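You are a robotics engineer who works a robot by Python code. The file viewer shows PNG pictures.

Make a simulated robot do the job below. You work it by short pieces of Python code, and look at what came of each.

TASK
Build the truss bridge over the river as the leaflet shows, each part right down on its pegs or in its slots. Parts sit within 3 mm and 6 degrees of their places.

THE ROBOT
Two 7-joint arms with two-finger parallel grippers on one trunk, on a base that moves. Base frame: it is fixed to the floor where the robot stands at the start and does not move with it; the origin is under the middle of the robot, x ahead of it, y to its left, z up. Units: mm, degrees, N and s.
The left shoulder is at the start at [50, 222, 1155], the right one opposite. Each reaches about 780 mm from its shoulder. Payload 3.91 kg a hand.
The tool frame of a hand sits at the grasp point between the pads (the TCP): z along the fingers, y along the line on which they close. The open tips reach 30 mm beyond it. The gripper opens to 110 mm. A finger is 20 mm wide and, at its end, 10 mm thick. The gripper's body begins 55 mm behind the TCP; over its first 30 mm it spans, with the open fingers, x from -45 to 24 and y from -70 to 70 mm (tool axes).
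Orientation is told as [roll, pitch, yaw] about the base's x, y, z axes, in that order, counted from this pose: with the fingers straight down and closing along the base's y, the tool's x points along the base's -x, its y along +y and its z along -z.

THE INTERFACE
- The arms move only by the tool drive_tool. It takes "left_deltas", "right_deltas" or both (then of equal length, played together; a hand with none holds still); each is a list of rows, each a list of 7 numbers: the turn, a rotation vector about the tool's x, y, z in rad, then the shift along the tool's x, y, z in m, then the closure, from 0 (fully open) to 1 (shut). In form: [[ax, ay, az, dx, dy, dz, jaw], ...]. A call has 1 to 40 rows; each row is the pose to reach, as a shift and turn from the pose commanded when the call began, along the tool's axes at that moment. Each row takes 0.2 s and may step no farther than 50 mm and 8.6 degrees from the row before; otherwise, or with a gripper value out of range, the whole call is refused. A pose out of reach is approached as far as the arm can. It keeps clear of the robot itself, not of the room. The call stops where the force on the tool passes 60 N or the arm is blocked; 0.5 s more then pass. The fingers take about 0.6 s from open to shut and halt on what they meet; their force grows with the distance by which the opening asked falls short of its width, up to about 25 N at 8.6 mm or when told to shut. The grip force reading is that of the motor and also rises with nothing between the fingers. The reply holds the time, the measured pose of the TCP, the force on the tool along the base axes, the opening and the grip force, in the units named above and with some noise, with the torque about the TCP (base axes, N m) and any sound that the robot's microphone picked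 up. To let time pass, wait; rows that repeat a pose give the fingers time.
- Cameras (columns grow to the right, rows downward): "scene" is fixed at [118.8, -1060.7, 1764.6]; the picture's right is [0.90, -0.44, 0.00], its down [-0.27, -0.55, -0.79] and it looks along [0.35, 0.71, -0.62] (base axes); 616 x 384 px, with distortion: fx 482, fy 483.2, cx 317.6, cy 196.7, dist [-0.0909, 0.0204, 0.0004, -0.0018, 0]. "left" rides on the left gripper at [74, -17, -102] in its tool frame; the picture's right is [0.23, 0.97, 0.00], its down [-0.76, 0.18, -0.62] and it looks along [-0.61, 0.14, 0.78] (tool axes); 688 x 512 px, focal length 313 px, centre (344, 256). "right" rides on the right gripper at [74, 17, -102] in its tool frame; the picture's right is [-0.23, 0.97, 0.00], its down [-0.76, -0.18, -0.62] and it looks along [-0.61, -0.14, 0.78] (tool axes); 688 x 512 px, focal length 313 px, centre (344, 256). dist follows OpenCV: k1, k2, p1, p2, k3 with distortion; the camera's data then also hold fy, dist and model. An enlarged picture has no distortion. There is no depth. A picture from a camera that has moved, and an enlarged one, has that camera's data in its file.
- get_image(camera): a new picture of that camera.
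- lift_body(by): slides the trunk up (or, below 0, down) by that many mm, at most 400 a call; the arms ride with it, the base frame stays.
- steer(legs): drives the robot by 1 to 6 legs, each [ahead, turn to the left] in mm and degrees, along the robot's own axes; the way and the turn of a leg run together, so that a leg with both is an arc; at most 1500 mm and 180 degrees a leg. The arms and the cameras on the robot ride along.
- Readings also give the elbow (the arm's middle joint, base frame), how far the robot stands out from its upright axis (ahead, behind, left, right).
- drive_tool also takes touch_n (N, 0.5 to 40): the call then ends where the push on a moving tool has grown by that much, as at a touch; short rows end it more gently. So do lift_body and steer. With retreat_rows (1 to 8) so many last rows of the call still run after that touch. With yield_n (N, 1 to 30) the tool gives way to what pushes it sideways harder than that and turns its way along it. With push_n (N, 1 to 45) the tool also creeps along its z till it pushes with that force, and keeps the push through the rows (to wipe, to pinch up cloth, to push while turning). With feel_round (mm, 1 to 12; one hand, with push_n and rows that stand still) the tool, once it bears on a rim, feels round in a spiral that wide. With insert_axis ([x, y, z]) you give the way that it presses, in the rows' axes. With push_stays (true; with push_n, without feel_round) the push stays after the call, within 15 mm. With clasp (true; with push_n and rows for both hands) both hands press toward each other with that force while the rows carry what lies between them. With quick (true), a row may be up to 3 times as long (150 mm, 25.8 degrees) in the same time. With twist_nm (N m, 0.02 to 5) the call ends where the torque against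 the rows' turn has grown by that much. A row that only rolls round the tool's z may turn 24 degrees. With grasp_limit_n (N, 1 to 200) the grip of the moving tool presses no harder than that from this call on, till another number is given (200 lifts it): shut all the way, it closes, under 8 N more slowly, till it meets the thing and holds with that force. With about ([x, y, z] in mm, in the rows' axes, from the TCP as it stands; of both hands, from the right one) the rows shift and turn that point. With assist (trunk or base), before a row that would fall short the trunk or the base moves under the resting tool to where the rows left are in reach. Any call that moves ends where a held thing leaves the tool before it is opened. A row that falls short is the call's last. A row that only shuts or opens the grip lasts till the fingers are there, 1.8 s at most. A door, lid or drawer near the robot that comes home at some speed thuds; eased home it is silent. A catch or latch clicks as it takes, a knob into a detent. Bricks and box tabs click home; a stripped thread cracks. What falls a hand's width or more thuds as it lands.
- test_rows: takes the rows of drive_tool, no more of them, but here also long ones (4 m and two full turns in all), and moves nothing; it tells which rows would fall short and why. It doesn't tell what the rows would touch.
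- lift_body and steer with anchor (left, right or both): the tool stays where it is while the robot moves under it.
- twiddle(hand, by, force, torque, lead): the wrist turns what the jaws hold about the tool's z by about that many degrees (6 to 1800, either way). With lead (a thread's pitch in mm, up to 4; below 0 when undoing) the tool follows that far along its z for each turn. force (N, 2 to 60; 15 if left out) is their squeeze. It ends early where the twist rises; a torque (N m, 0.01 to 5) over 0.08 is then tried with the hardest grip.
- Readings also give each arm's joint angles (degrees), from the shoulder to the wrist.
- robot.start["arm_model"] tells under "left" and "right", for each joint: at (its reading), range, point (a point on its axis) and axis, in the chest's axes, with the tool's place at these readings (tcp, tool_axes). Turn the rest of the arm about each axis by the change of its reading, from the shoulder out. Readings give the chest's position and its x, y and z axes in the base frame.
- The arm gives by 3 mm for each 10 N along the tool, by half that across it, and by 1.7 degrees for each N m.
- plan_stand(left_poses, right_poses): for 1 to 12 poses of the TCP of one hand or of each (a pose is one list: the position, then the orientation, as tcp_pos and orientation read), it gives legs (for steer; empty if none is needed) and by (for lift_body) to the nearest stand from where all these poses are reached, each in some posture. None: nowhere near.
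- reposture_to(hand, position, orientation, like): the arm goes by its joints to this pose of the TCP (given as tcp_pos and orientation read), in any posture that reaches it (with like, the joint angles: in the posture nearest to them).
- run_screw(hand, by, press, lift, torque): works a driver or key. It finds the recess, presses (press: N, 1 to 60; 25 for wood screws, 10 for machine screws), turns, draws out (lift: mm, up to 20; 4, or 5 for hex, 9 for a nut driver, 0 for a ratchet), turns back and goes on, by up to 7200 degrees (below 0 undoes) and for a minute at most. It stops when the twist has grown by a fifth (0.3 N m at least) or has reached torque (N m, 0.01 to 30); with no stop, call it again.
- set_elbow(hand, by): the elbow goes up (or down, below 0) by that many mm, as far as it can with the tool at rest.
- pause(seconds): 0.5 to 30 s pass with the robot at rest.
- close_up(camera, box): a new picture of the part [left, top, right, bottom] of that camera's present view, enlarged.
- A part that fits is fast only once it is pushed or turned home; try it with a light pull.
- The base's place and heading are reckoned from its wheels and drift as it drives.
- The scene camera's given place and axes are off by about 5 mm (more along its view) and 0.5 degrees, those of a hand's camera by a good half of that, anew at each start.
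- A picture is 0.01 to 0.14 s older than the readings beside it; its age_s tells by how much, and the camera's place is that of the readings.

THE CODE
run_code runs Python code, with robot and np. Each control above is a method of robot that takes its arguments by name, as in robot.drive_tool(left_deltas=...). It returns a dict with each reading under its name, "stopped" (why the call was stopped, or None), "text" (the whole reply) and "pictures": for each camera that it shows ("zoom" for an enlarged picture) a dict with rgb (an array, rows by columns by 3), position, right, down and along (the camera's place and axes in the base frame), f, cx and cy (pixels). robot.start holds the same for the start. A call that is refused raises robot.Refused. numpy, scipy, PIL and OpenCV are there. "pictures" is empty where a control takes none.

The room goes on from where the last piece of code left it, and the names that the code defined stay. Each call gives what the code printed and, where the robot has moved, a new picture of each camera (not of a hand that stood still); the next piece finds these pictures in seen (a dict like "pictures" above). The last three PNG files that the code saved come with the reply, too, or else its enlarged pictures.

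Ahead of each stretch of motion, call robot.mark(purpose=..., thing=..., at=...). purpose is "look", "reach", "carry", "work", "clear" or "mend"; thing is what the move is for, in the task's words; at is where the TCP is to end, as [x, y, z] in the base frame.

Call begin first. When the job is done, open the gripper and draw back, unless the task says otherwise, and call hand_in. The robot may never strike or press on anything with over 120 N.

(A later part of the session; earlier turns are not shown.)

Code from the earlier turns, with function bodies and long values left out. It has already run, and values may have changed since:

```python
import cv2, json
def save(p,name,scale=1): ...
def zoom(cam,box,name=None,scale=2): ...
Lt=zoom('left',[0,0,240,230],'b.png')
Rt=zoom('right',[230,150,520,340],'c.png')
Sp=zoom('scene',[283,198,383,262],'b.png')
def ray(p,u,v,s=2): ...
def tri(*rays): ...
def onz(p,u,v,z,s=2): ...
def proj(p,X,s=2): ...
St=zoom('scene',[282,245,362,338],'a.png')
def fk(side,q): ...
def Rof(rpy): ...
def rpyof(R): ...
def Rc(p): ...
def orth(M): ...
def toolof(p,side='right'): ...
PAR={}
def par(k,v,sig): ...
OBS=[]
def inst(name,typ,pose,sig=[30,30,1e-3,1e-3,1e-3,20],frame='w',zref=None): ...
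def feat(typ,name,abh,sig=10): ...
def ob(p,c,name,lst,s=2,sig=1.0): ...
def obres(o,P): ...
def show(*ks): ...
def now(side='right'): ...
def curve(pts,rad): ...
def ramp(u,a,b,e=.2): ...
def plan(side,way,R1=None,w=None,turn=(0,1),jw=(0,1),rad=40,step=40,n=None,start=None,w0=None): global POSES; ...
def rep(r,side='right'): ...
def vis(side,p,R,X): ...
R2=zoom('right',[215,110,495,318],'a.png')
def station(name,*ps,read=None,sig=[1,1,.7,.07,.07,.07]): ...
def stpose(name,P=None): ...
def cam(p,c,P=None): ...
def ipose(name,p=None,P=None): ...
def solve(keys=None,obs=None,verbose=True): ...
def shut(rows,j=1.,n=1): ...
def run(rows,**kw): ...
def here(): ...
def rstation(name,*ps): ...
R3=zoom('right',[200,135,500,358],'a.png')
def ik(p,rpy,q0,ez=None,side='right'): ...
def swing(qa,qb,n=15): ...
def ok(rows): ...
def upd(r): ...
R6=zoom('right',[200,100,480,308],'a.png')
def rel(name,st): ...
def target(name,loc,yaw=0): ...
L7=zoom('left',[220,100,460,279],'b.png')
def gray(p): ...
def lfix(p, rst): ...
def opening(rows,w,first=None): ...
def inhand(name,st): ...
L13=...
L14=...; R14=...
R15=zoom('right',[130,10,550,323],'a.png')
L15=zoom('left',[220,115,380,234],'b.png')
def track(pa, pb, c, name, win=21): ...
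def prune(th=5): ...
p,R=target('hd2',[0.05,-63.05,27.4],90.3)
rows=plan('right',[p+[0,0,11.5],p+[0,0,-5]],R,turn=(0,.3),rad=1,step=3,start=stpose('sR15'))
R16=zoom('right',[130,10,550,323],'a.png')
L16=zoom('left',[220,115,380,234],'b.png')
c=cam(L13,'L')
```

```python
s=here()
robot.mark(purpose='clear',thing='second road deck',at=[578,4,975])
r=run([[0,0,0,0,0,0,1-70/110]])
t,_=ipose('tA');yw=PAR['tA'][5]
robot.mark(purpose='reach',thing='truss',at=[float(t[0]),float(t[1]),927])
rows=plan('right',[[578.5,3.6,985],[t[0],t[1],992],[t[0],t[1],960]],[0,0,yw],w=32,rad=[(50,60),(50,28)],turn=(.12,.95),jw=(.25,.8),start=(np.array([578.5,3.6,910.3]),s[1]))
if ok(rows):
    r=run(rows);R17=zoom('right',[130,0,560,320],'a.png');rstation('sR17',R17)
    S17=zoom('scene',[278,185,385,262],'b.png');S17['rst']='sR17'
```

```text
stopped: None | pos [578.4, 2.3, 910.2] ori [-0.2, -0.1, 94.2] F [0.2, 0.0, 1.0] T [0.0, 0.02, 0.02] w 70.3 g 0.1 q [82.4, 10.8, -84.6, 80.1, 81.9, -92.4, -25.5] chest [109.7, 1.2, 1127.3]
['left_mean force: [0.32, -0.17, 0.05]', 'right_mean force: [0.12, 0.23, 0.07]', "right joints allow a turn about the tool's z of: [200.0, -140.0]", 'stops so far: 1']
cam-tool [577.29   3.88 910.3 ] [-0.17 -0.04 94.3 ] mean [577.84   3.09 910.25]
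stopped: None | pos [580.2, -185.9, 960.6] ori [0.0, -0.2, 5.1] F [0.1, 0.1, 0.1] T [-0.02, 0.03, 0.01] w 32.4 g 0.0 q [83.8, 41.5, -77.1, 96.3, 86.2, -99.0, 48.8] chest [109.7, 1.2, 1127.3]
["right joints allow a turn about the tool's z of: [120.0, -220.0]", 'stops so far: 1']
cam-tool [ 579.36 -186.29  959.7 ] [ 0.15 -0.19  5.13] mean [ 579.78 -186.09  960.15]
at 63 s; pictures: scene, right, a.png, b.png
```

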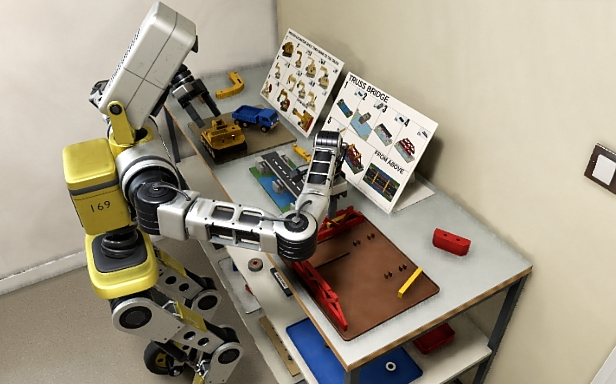

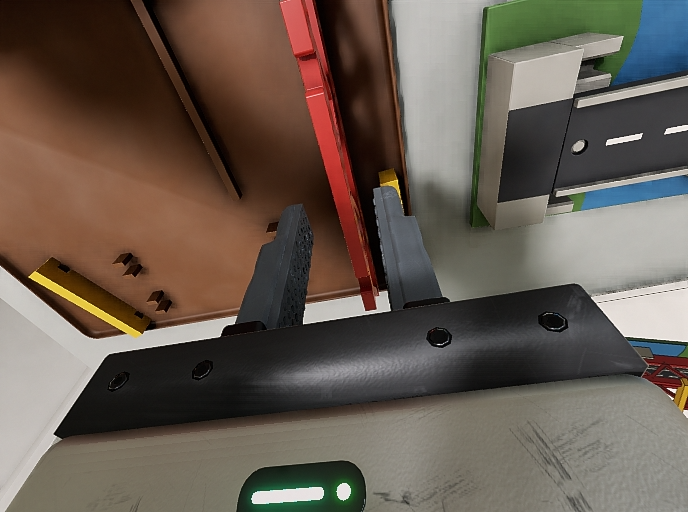

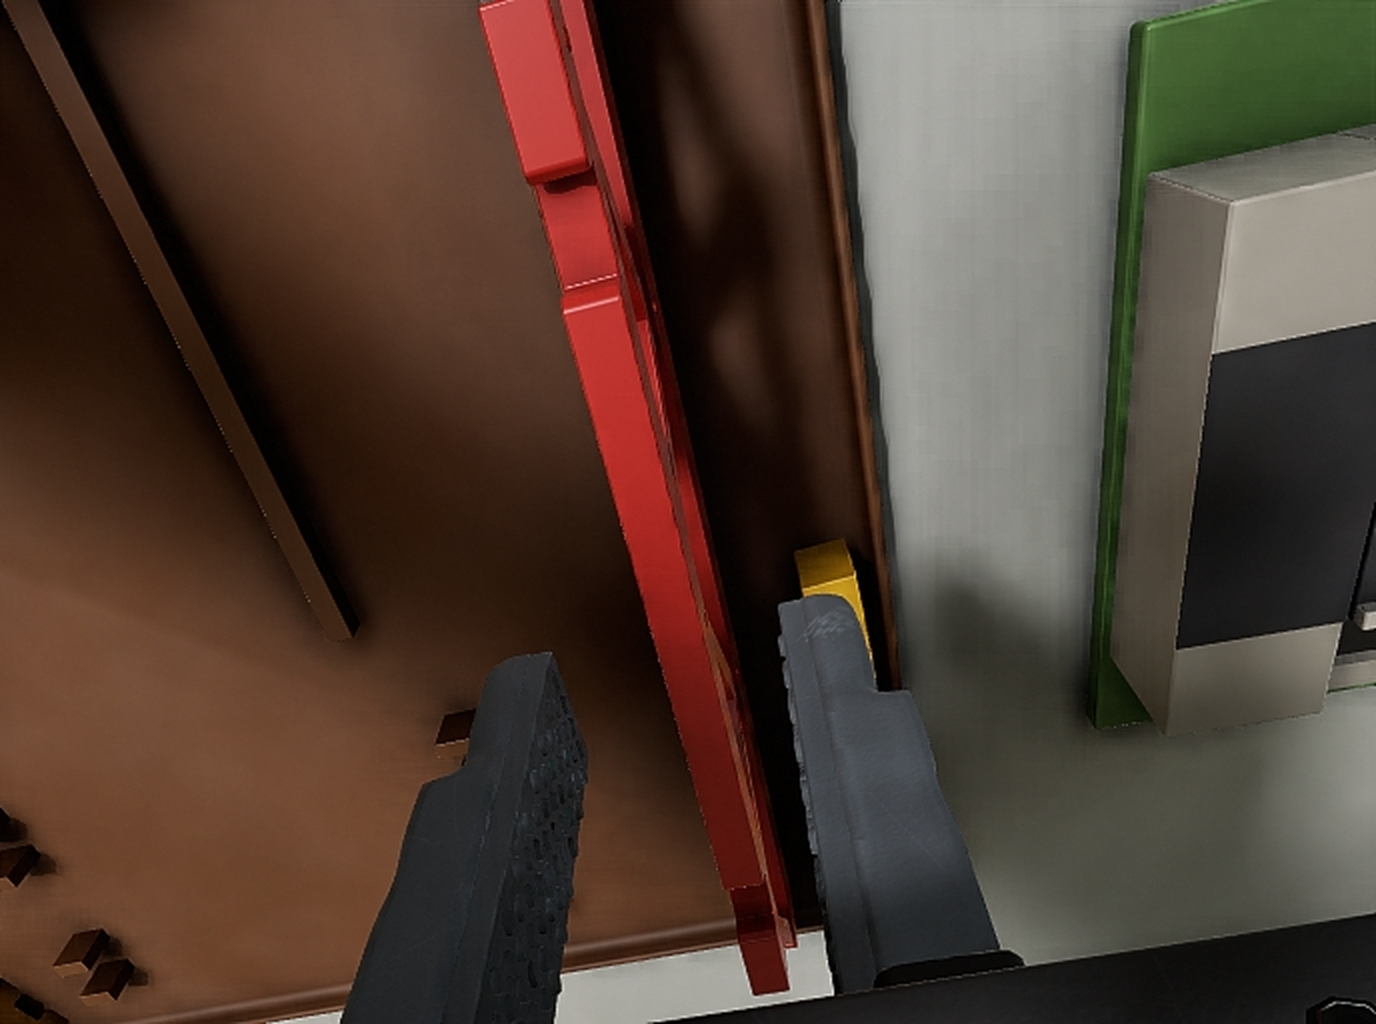

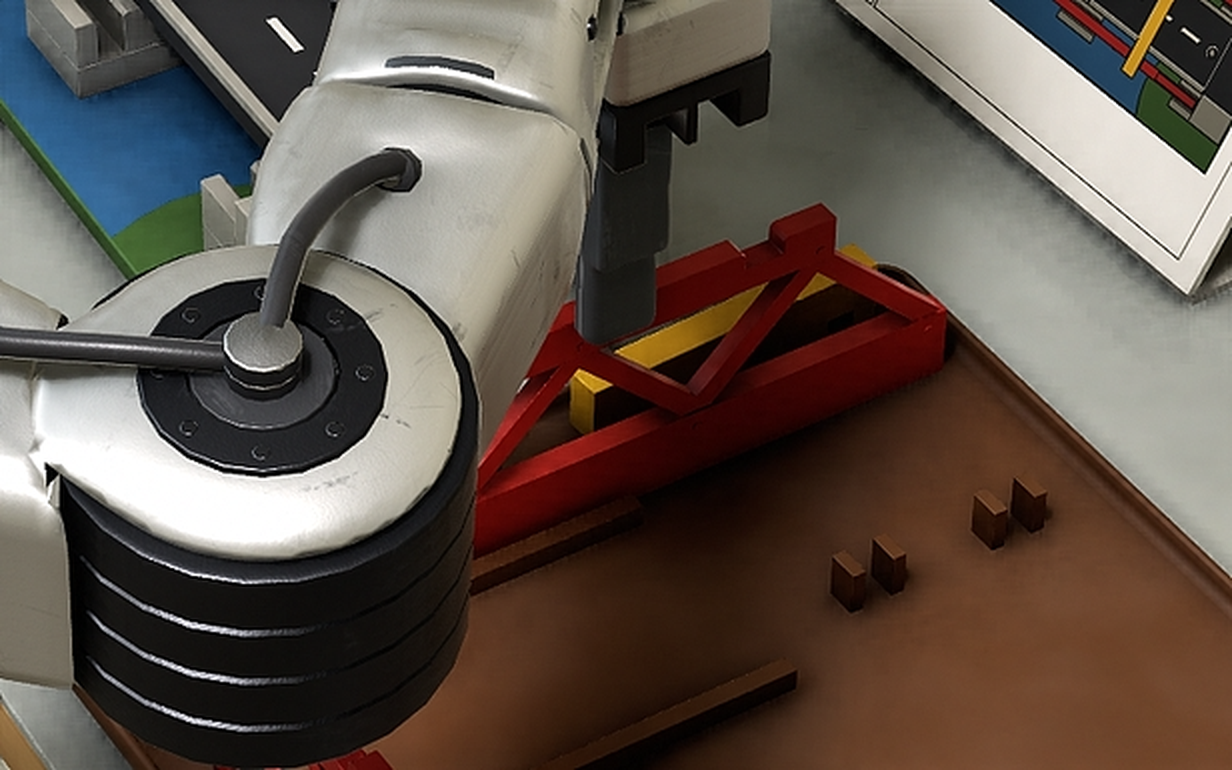

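```python
ob(R17,'R','tA',[('te',-1,-1,480,9),('ni',-1,-1,564,313),('ni',-1,1,620,301),('ni',1,-1,723,888),('te',1,-1,753,995),('te',1,1,789,990),('no',-1,-1,525,177),('no',-1,1,586,163),('bt',1,1,797,946)])
ob(R17,'R','base',[('ao',-1,-1,1229,203),('ro',-1,-1,1212,354),('ro',1,-1,1175,651),('ri',1,-1,1344,623),('ao',1,-1,1166,736),('aob',-1,-1,1148,175)])
ob(R17,'R','b1',[('top',-1,-1,802,589),('top',-1,1,856,574),('bot',-1,1,845,538),('bot',-1,-1,795,552)])
solve();e=inhand('tA','sR17');print(e);show('tA','T.te')
if np.abs(e[0][:2]).max()<4:
    t,_=ipose('tA');yw=PAR['tA'][5]
    rows=plan('right',[t+[0,0,102],t+[0,0,85]],[0,0,yw],rad=8,step=15,start=stpose('sR17'))
    r=run(shut(rows));R18=zoom('right',[130,0,560,320],'a.png');rstation('sR18',R18)
    S18=zoom('scene',[278,185,385,262],'b.png');S18['rst']='sR18'
```

```text
res 6 R0 pier ('peg', 0, -1) [0.37 2.86]
res 6 R0 pier ('peg', 0, 1) [0.57 3.09]
rms 0.54 cost 137.3
(array([   1.  ,    0.19, -116.97]), array([-0.09,  0.2 ,  0.11]))
tA [ 580.81 -184.92    0.      0.      0.      5.24] +- [0.28 0.28 0.   0.   0.   0.09]
T.te [83.64  3.67 75.45] +- [0.15 0.1  0.25]
stopped: None | pos [582.1, -184.8, 928.4] ori [-0.3, 0.1, 5.2] F [1.1, 0.5, 0.7] T [-0.02, -0.03, -0.03] w 7.4 g 25.1 q [80.4, 41.1, -78.6, 95.8, 83.2, -96.0, 48.4] chest [109.7, 1.2, 1127.3]
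["right joints allow a turn about the tool's z of: [120.0, -220.0]", 'stops so far: 1']
cam-tool [ 582.06 -184.39  928.28] [-0.3   0.09  5.24] mean [ 582.08 -184.59  928.34]
at 65 s; pictures: scene, right, a.png, b.png
```

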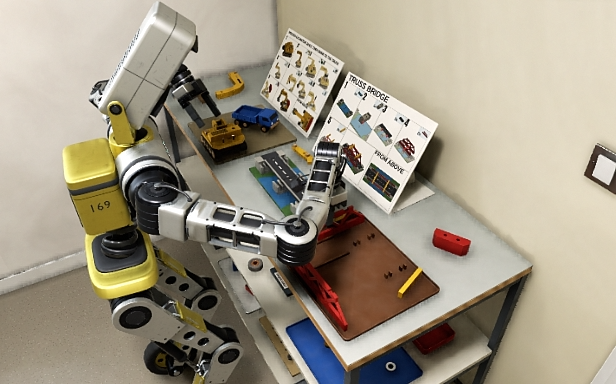

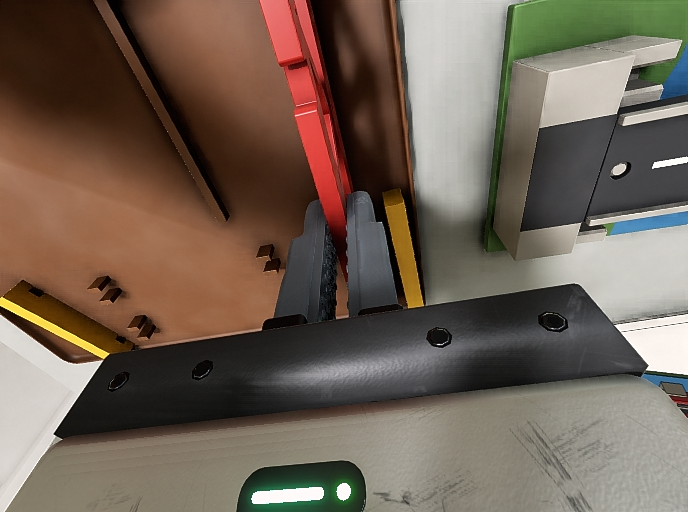

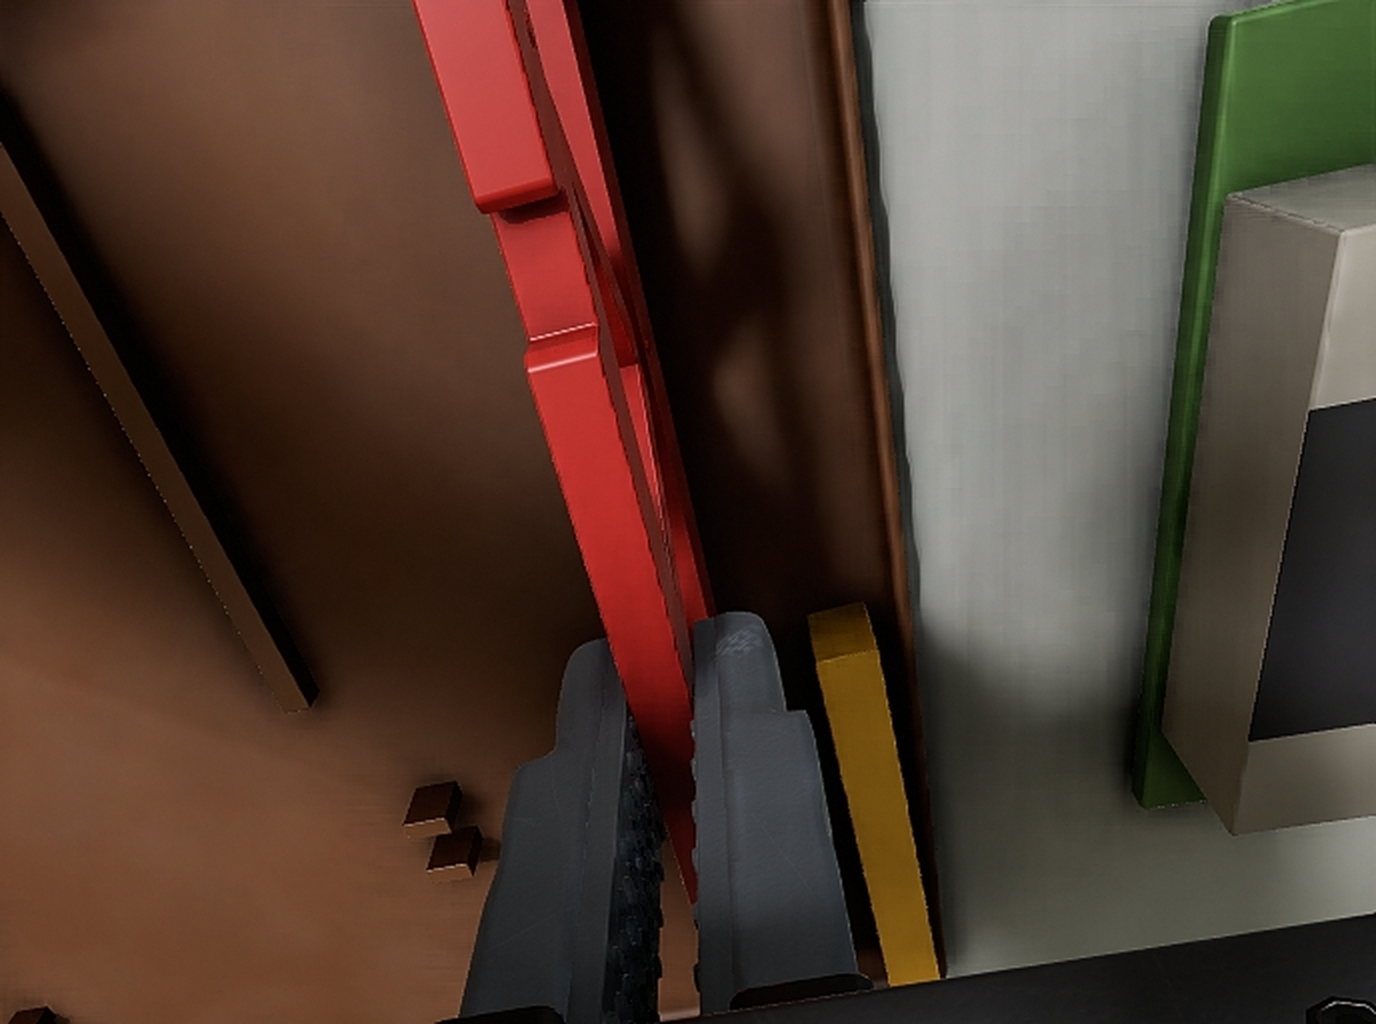

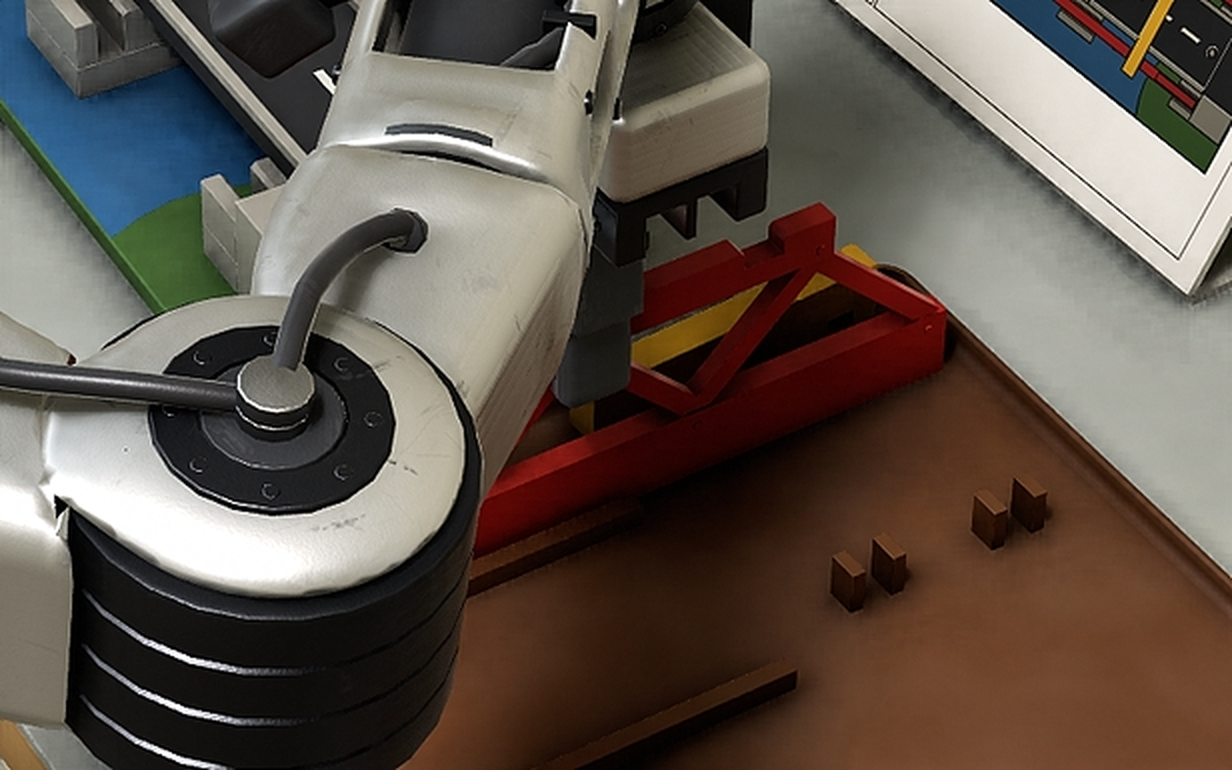

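```python
ob(R18,'R','base',[('ao',-1,-1,1341,233),('ro',-1,-1,1309,410),('ro',1,-1,1249,742),('ao',1,-1,1232,836),('aob',-1,-1,1226,196),('aob',1,-1,1163,736)])
ob(R18,'R','b1',[('top',-1,-1,816,663),('top',-1,1,877,648),('bot',-1,1,863,601),('bot',-1,-1,808,617)])
ob(R18,'R','tA',[('ni',-1,-1,528,374),('ni',-1,1,600,357),('no',-1,-1,476,203),('no',-1,1,554,183)],sig=2)
solve(verbose=False);e=inhand('tA','sR18');print(e)
inst('htA','T',[e[0][0],0,e[0][2],0,e[1][1],0],[.7,1,.5,.6,.5,1],frame='t')
p,R=target('htA',[37.8,0,43],90);print(p,rpyof(R))
robot.mark(purpose='carry',thing='truss',at=[float(p[0]),float(p[1]),float(p[2]-31)])
s=stpose('sR18')
rows=plan('right',[[s[0][0],s[0][1],1005],[p[0],p[1],1005],p],R,rad=[(35,40),(60,25)],turn=(.15,.88),start=s)
if ok(rows):
    r=run(rows);R19=zoom('right',[130,0,560,320],'a.png');rstation('sR19',R19)
    L19=zoom('left',[230,125,440,281],'b.png');lfix(L19,'sR19')
    S19=zoom('scene',[250,135,365,228],'c.png');S19['rst']='sR19'
```

```text
rms 0.55 cost 144.2
(array([  0.16,   0.16, -84.12]), array([ 0.29, -0.13, -0.01]))
[612.97  68.29 977.22] [ 0.    0.13 93.39]
stopped: None | pos [612.5, 67.1, 978.7] ori [-0.2, -0.1, 93.4] F [0.8, -1.2, -1.4] T [0.03, -0.01, 0.0] w 7.4 g 25.4 q [89.9, -5.8, -80.2, 55.4, 84.1, -97.8, -32.5] chest [109.8, 1.2, 1127.4]
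["right joints allow a turn about the tool's z of: [200.0, -140.0]", 'stops so far: 1']
cam-tool [611.11  68.53 978.97] [-0.31 -0.06 93.4 ] mean [611.8   67.82 978.84]
left drift px 0.18 -0.5 0.87
at 69 s; pictures: scene, right, a.png, b.png, c.png
```

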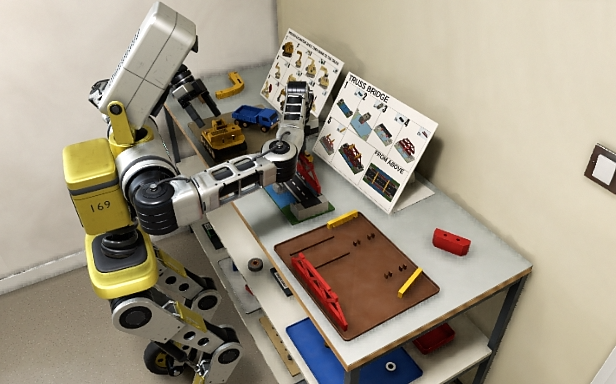

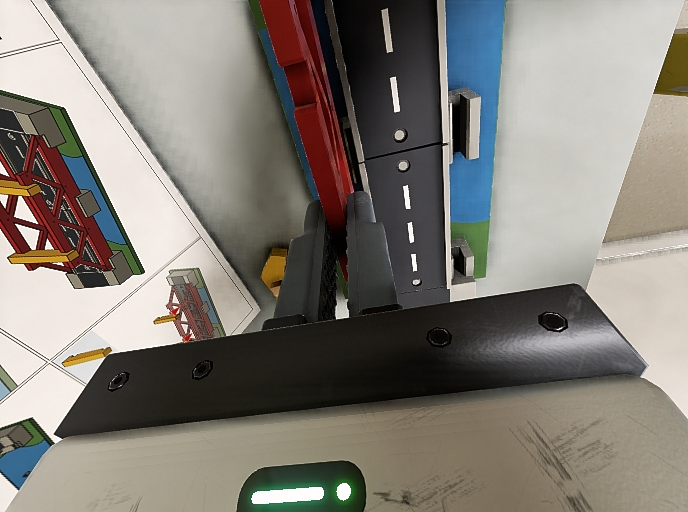

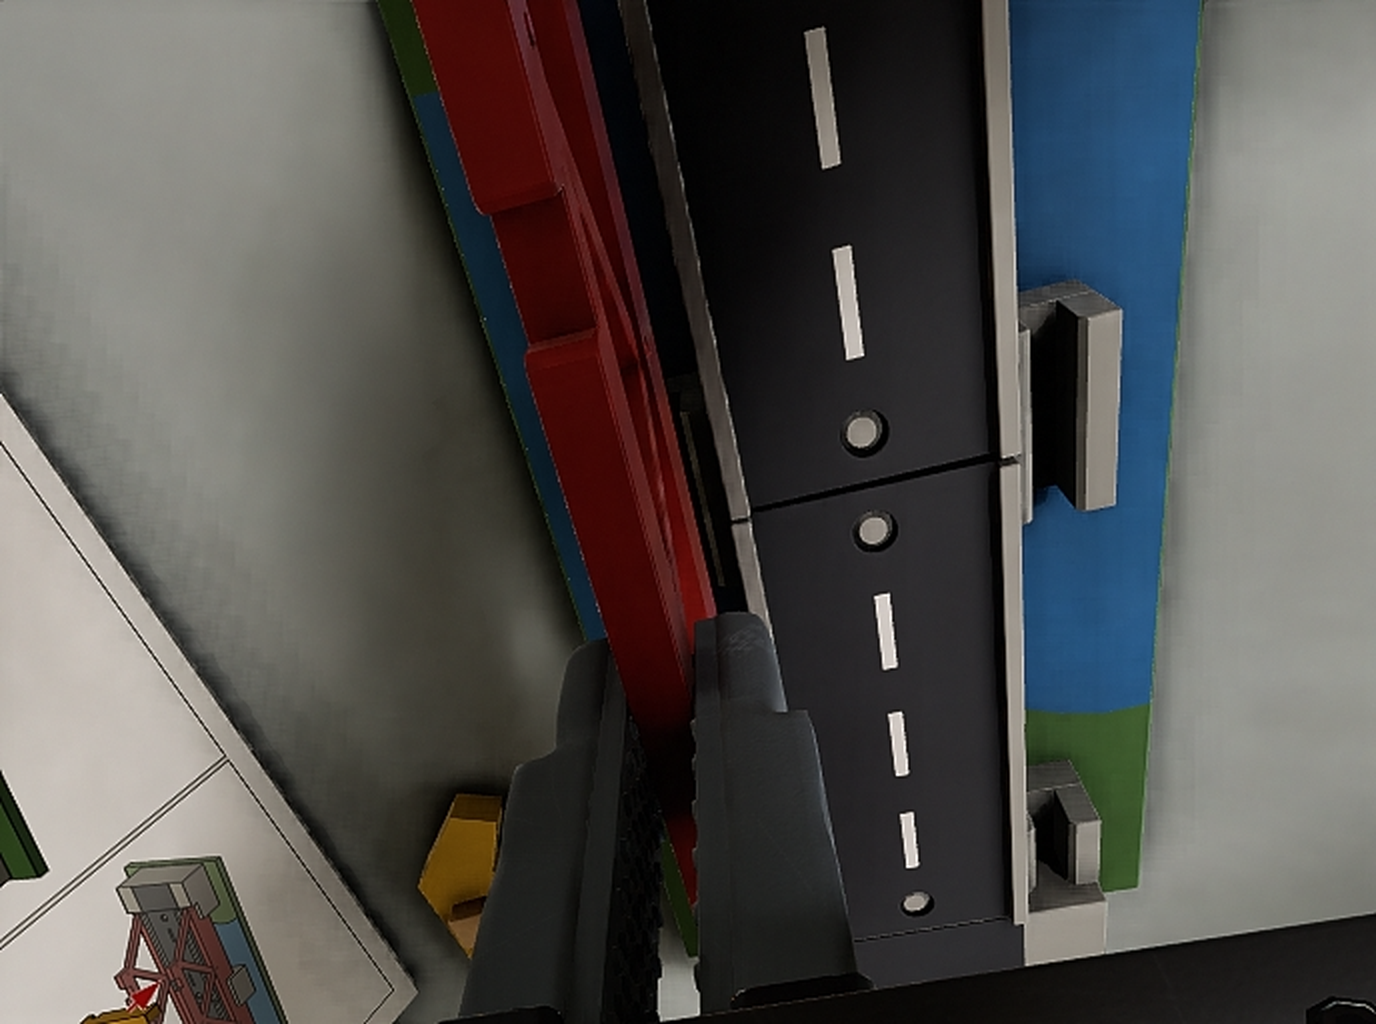

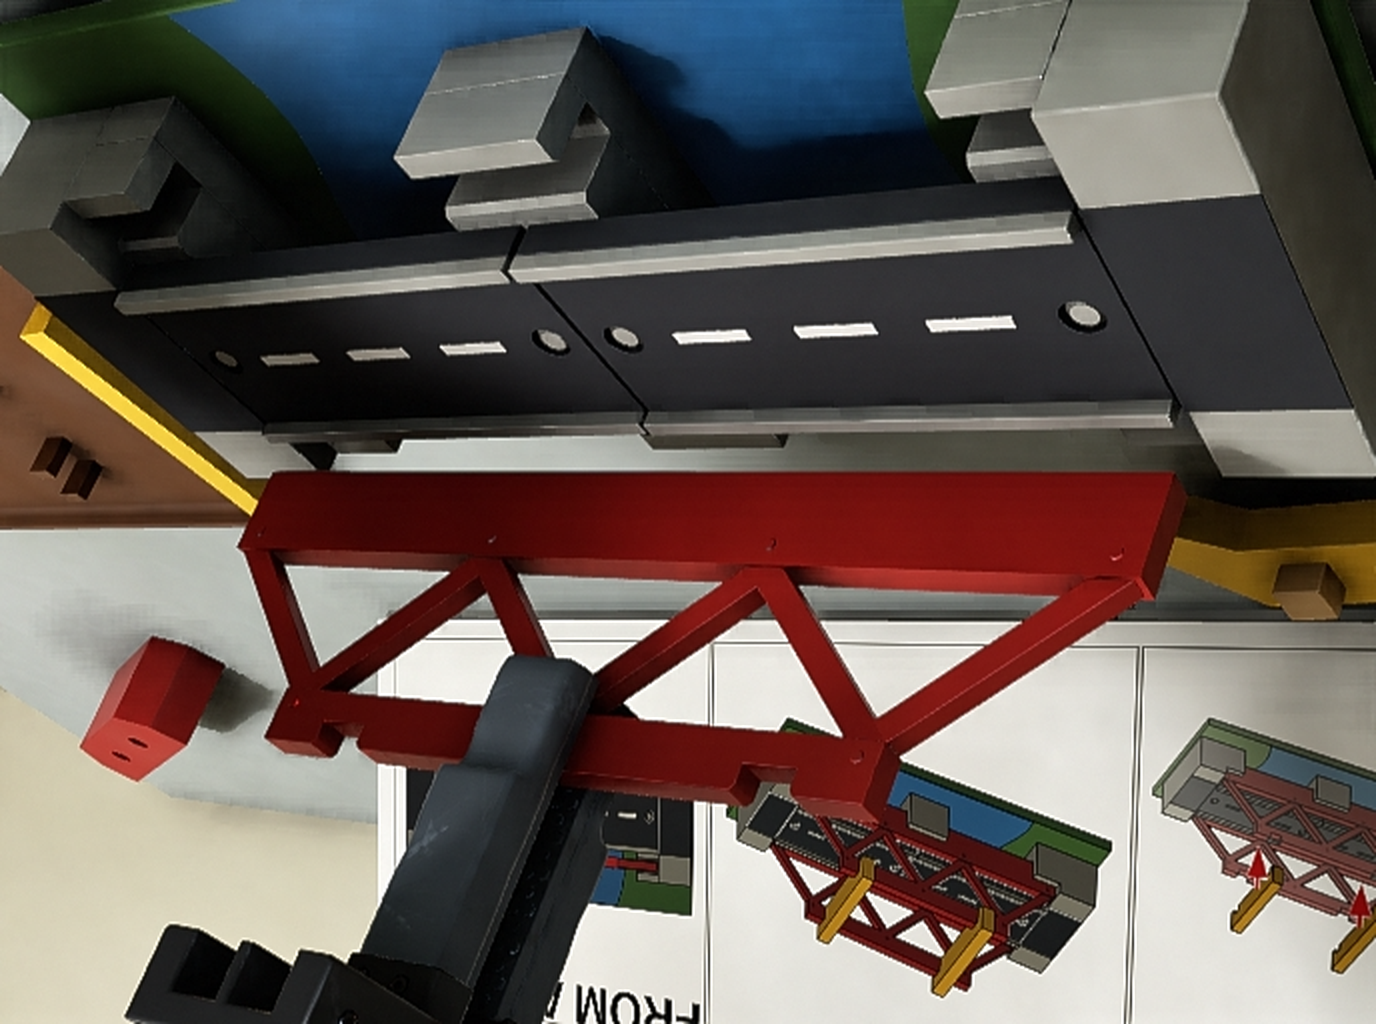

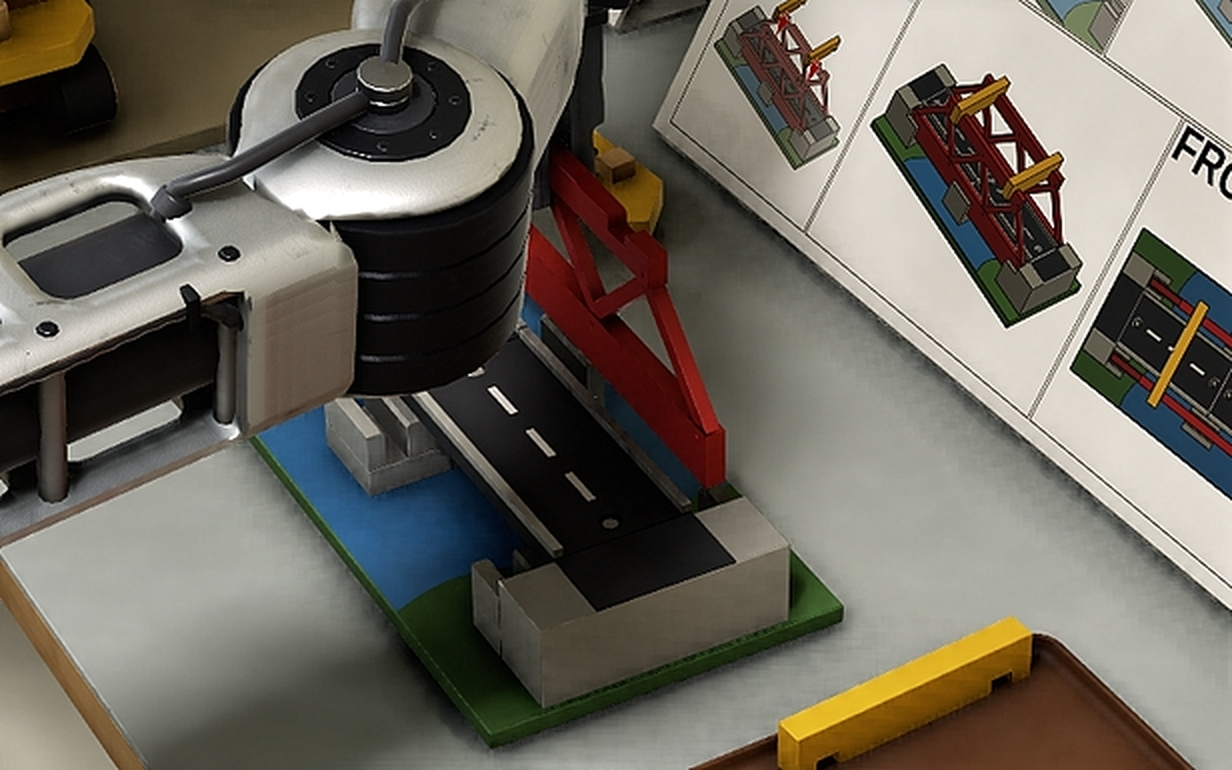

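```python
inst('pd2','D',[0,-62.8,27.4,0,0,90],[1,1,.3,1e-3,1e-3,1],frame='base')
ob(L19,'L','htA',[('be',1,1,1174,472),('be',1,-1,1187,493),('be',-1,1,272,472),('bt',-1,1,238,546),('bt',1,1,1139,579),('bt',1,-1,1152,598),('te',-1,1,264,737),('te',1,-1,877,823),('v',1,1,760,585),('v',-1,1,483,572),('nbi',1,1,741,765),('nbo',1,1,798,768)])
ob(L19,'L','pd2',[('dash',-1,0,290,359),('dash',0,0,378,354),('dash',1,0,473,348)]);ob(L19,'L','pd1',[('dash',-1,0,711,337),('dash',0,0,836,330),('dash',1,0,971,324)])
ob(L19,'L','base',[('ri',-1,1,1079,209),('ro',-1,1,1261,194),('ri',1,1,1186,412),('ro',1,1,1354,408),('wall',-1,1,924,92)])
ob(S19,'S','htA',[('be',-1,1,707,488),('be',-1,-1,724,483),('bt',-1,1,706,435),('bt',-1,-1,725,429),('te',-1,1,648,257),('te',-1,-1,667,251)])
ob(S19,'S','base',[('ao',-1,-1,541,629),('ao',1,-1,790,542),('ro',-1,-1,595,611),('ro',1,-1,738,561),('ri',1,-1,693,513)])
ob(S19,'S','pd2',[('dash',-1,0,581,486),('dash',0,0,541,442),('dash',1,0,503,400)])
ob(S19,'S','b1',[('top',-1,1,777,722),('top',-1,-1,795,737),('top',1,-1,1032,633),('top',1,1,1013,617)])
ob(R19,'R','pd2',[('dash',0,0,823,100),('dash',1,0,848,305),('hole',1,0,864,433)]);ob(R19,'R','pd1',[('hole',-1,0,875,531),('dash',-1,0,886,633),('dash',0,0,899,745),('dash',1,0,909,841)])
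ob(R19,'R','ppier2',[('peg',0,-1,861,432),('peg',0,1,875,529),('top',-1,-1,1122,308),('top',-1,1,1116,505)])
ob(R19,'R','base',[('kFR',1,1,414,97),('kNL',1,1,1149,704),('apeg',0,1,916,902),('wall',-1,1,1101,820),('ri',-1,1,1024,921)][:4])
ob(R19,'R','htA',[('ni',-1,-1,528,374),('ni',-1,1,600,357),('no',-1,-1,476,203),('no',-1,1,554,183)],sig=2)
solve();show('htA','ppier2','pd2','sR19','T.be','B.ri');print(rel('htA','sR19'))
```

```text
res 6 R0 pier ('peg', 0, -1) [0.39 2.85]
res 6 R0 pier ('peg', 0, 1) [0.56 3.08]
rms 0.55 cost 159.6
htA [  0.12  -0.04 -84.03  -0.03  -0.11  -0.03] +- [0.3  0.38 0.42 0.25 0.14 0.18]
ppier2 [-0.62 -0.13 -0.09  0.    0.   -0.01] +- [0.16 0.18 0.13 0.   0.   0.21]
pd2 [ -0.18 -62.9   27.61   0.     0.    90.58] +- [0.21 0.22 0.21 0.   0.   0.33]
sR19 [ 0.28 -0.55 -0.31 -0.01 -0.   -0.02] +- [0.3  0.31 0.32 0.06 0.06 0.05]
T.be [125.15   3.51   0.  ] +- [0.25 0.21 0.  ]
B.ri [ 28.04 126.02  35.48] +- [0.07 0.17 0.17]
(array([37.35, -0.79, 44.49]), array([-0.29, -0.18, 89.95]))
at 69 s; pictures: none, as the robot has not moved
```

```python
p,R=target('htA',[37.6,0,38],90)
rows=plan('right',[p],R,start=stpose('sR19'),n=3)
r=run(rows);R20=zoom('right',[130,0,560,320]);rstation('sR20',R20)
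L20=zoom('left',[230,125,440,281],'b.png');lfix(L20,'sR20');S20=zoom('scene',[250,135,365,228]);S20['rst']='sR20'
for n_ in ('base','ppier2'): track(R19,R20,'R',n_)
track(L19,L20,'L','htA',13);track(S19,S20,'S','htA',11)
solve(verbose=False);prune(3.5);solve();print(rel('htA','sR20'))
```

```text
stopped: None | pos [613.6, 68.8, 971.5] ori [0.0, 0.3, 93.3] F [-0.2, -0.5, -0.9] T [0.0, 0.02, 0.0] w 7.4 g 25.0 q [89.4, -6.6, -80.6, 54.1, 83.8, -97.6, -33.0] chest [109.8, 1.1, 1127.4]
["right joints allow a turn about the tool's z of: [200.0, -130.0]", 'stops so far: 1']
cam-tool [612.57  70.43 973.1 ] [-0.01  0.32 93.36] mean [613.08  69.61 972.3 ]
left drift px -0.04 0.02 0.9
base [[7.6, 27.2], [-2.0, 12.0], [-0.8, 1.3], [-1.1, 1.4]]
ppier2 [[-0.7, 2.3], [-1.0, 1.9], [-1.2, 2.2], [-1.0, 2.0]]
htA [[-5.8, 14.5], [99.3, -3.8], [3.8, -7.1], [-1.5, -1.9], [-1.9, -1.5], [-1.9, -0.8], [-1.3, -1.1], [6.4, 3.0], [-1.3, -1.3], [-1.1, -1.2], [-1.5, -1.6], [-2.5, -0.8]]
htA [[-0.0, -3.7], [0.3, -4.5], [0.0, 0.9], [0.2, 0.7], [-0.1, 0.0], [-0.3, -0.5]]
rms 1.15 cost 294.4
res 6 R0 pier ('peg', 0, -1) [0.42 2.86]
res 6 R0 pier ('peg', 0, 1) [0.56 3.1 ]
rms 0.55 cost 164.9
(array([37.68,  0.46, 38.01]), array([-0.04,  0.17, 89.91]))
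at 69 s; pictures: scene, right, b.png
```

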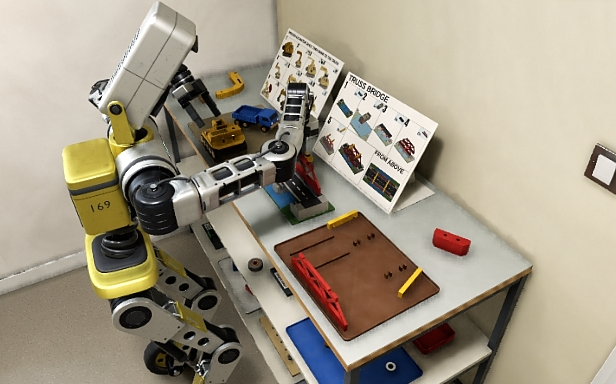

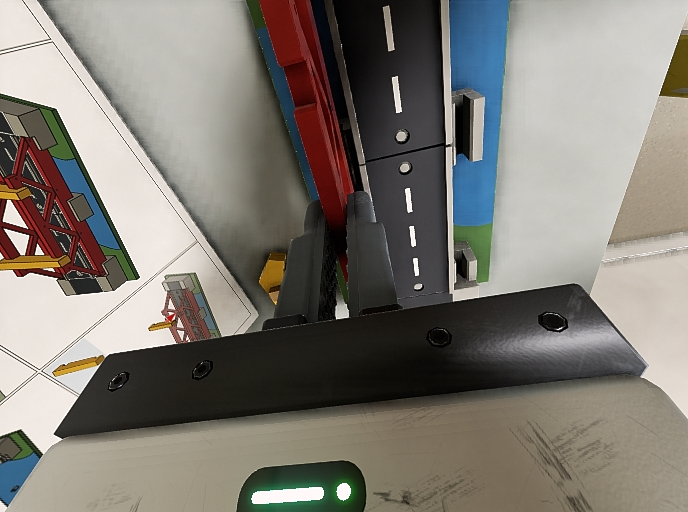

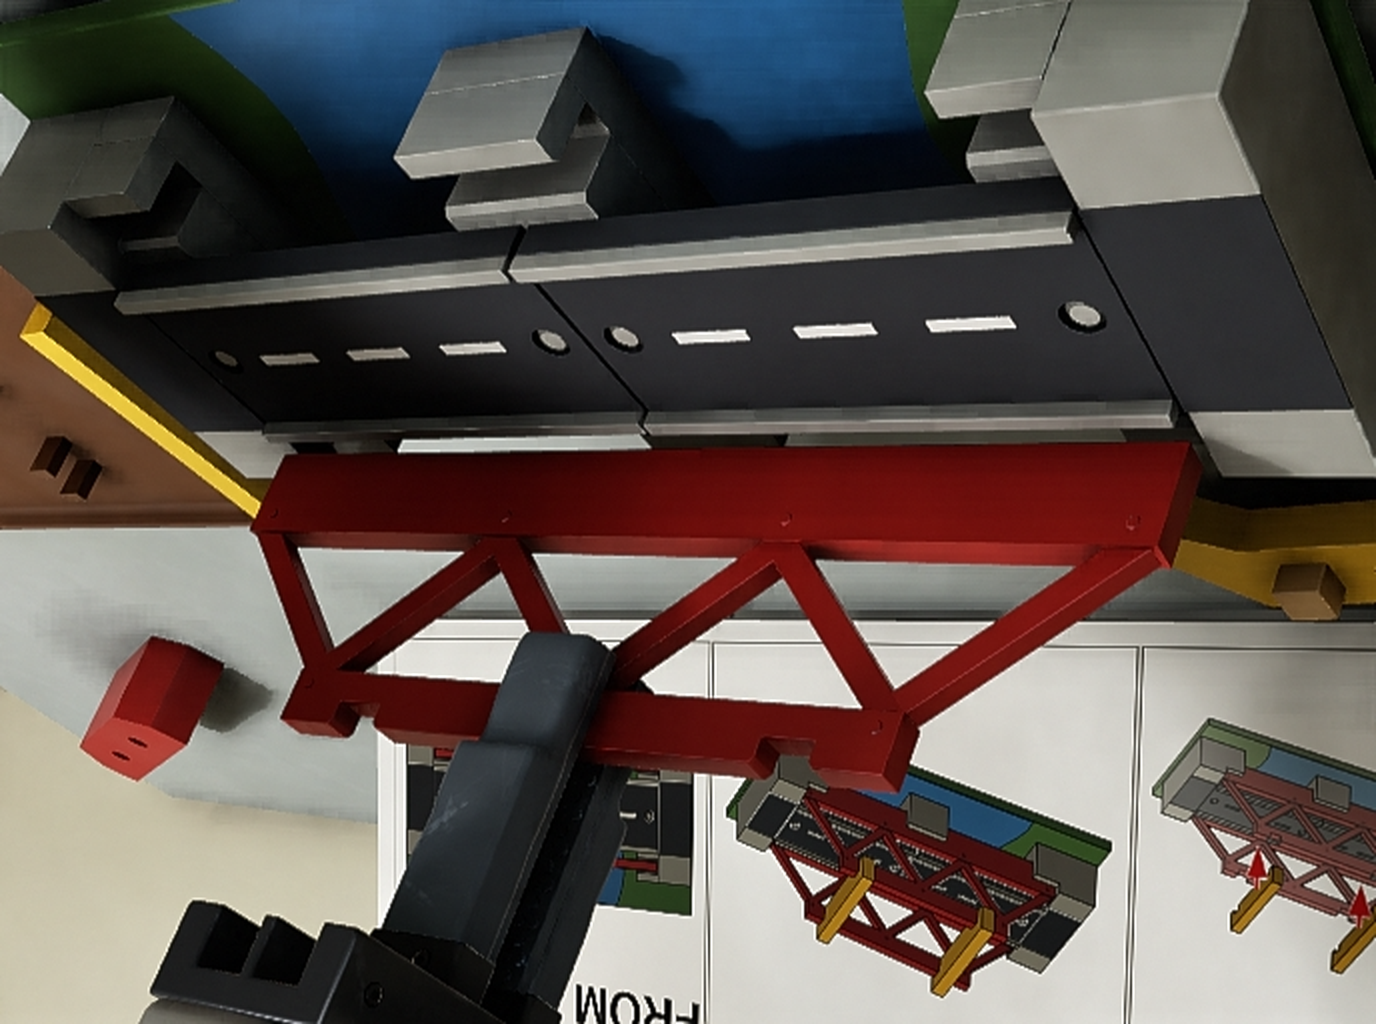

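```python
p,R=target('htA',[37.65,0.1,12.2],90)
rows=plan('right',[p+[0,0,24.3],p+[0,0,-4]],R,turn=(0,.1),rad=1,step=2.5,start=stpose('sR20'))
r=run(rows,touch_n=4);print(p)
R21=zoom('right',[130,0,560,320],'a.png');rstation('sR21',R21)
L21=zoom('left',[230,125,440,281],'b.png');lfix(L21,'sR21');S21=zoom('scene',[250,135,365,228],'c.png');S21['rst']='sR21'
```

```text
stopped: stopped in row 14 (right hand): the force on the tool changed by as much as was asked; the commanded pose now lies on the row's line, as far along as the tool got | pos [614.7, 68.1, 945.8] ori [0.4, -0.1, 93.3] F [0.2, 0.2, 1.8] T [0.04, -0.01, 0.04] w 7.4 g 25.3 q [87.3, -6.1, -83.0, 54.2, 83.9, -94.6, -33.3] chest [111.3, -0.4, 1127.0]
["right joints allow a turn about the tool's z of: [210.0, -130.0]", 'stops so far: 1', "stopped in row 14 (right hand): the force on the tool changed by as much as was asked; the commanded pose now lies on the row's line, as far along as the tool got"]
cam-tool [612.93  67.89 947.04] [ 0.4   0.03 93.35] mean [613.82  67.99 946.42]
[612.8   68.53 946.25]
left drift px 0.06 -0.55 0.8
at 73 s; pictures: scene, right, a.png, b.png, c.png
```

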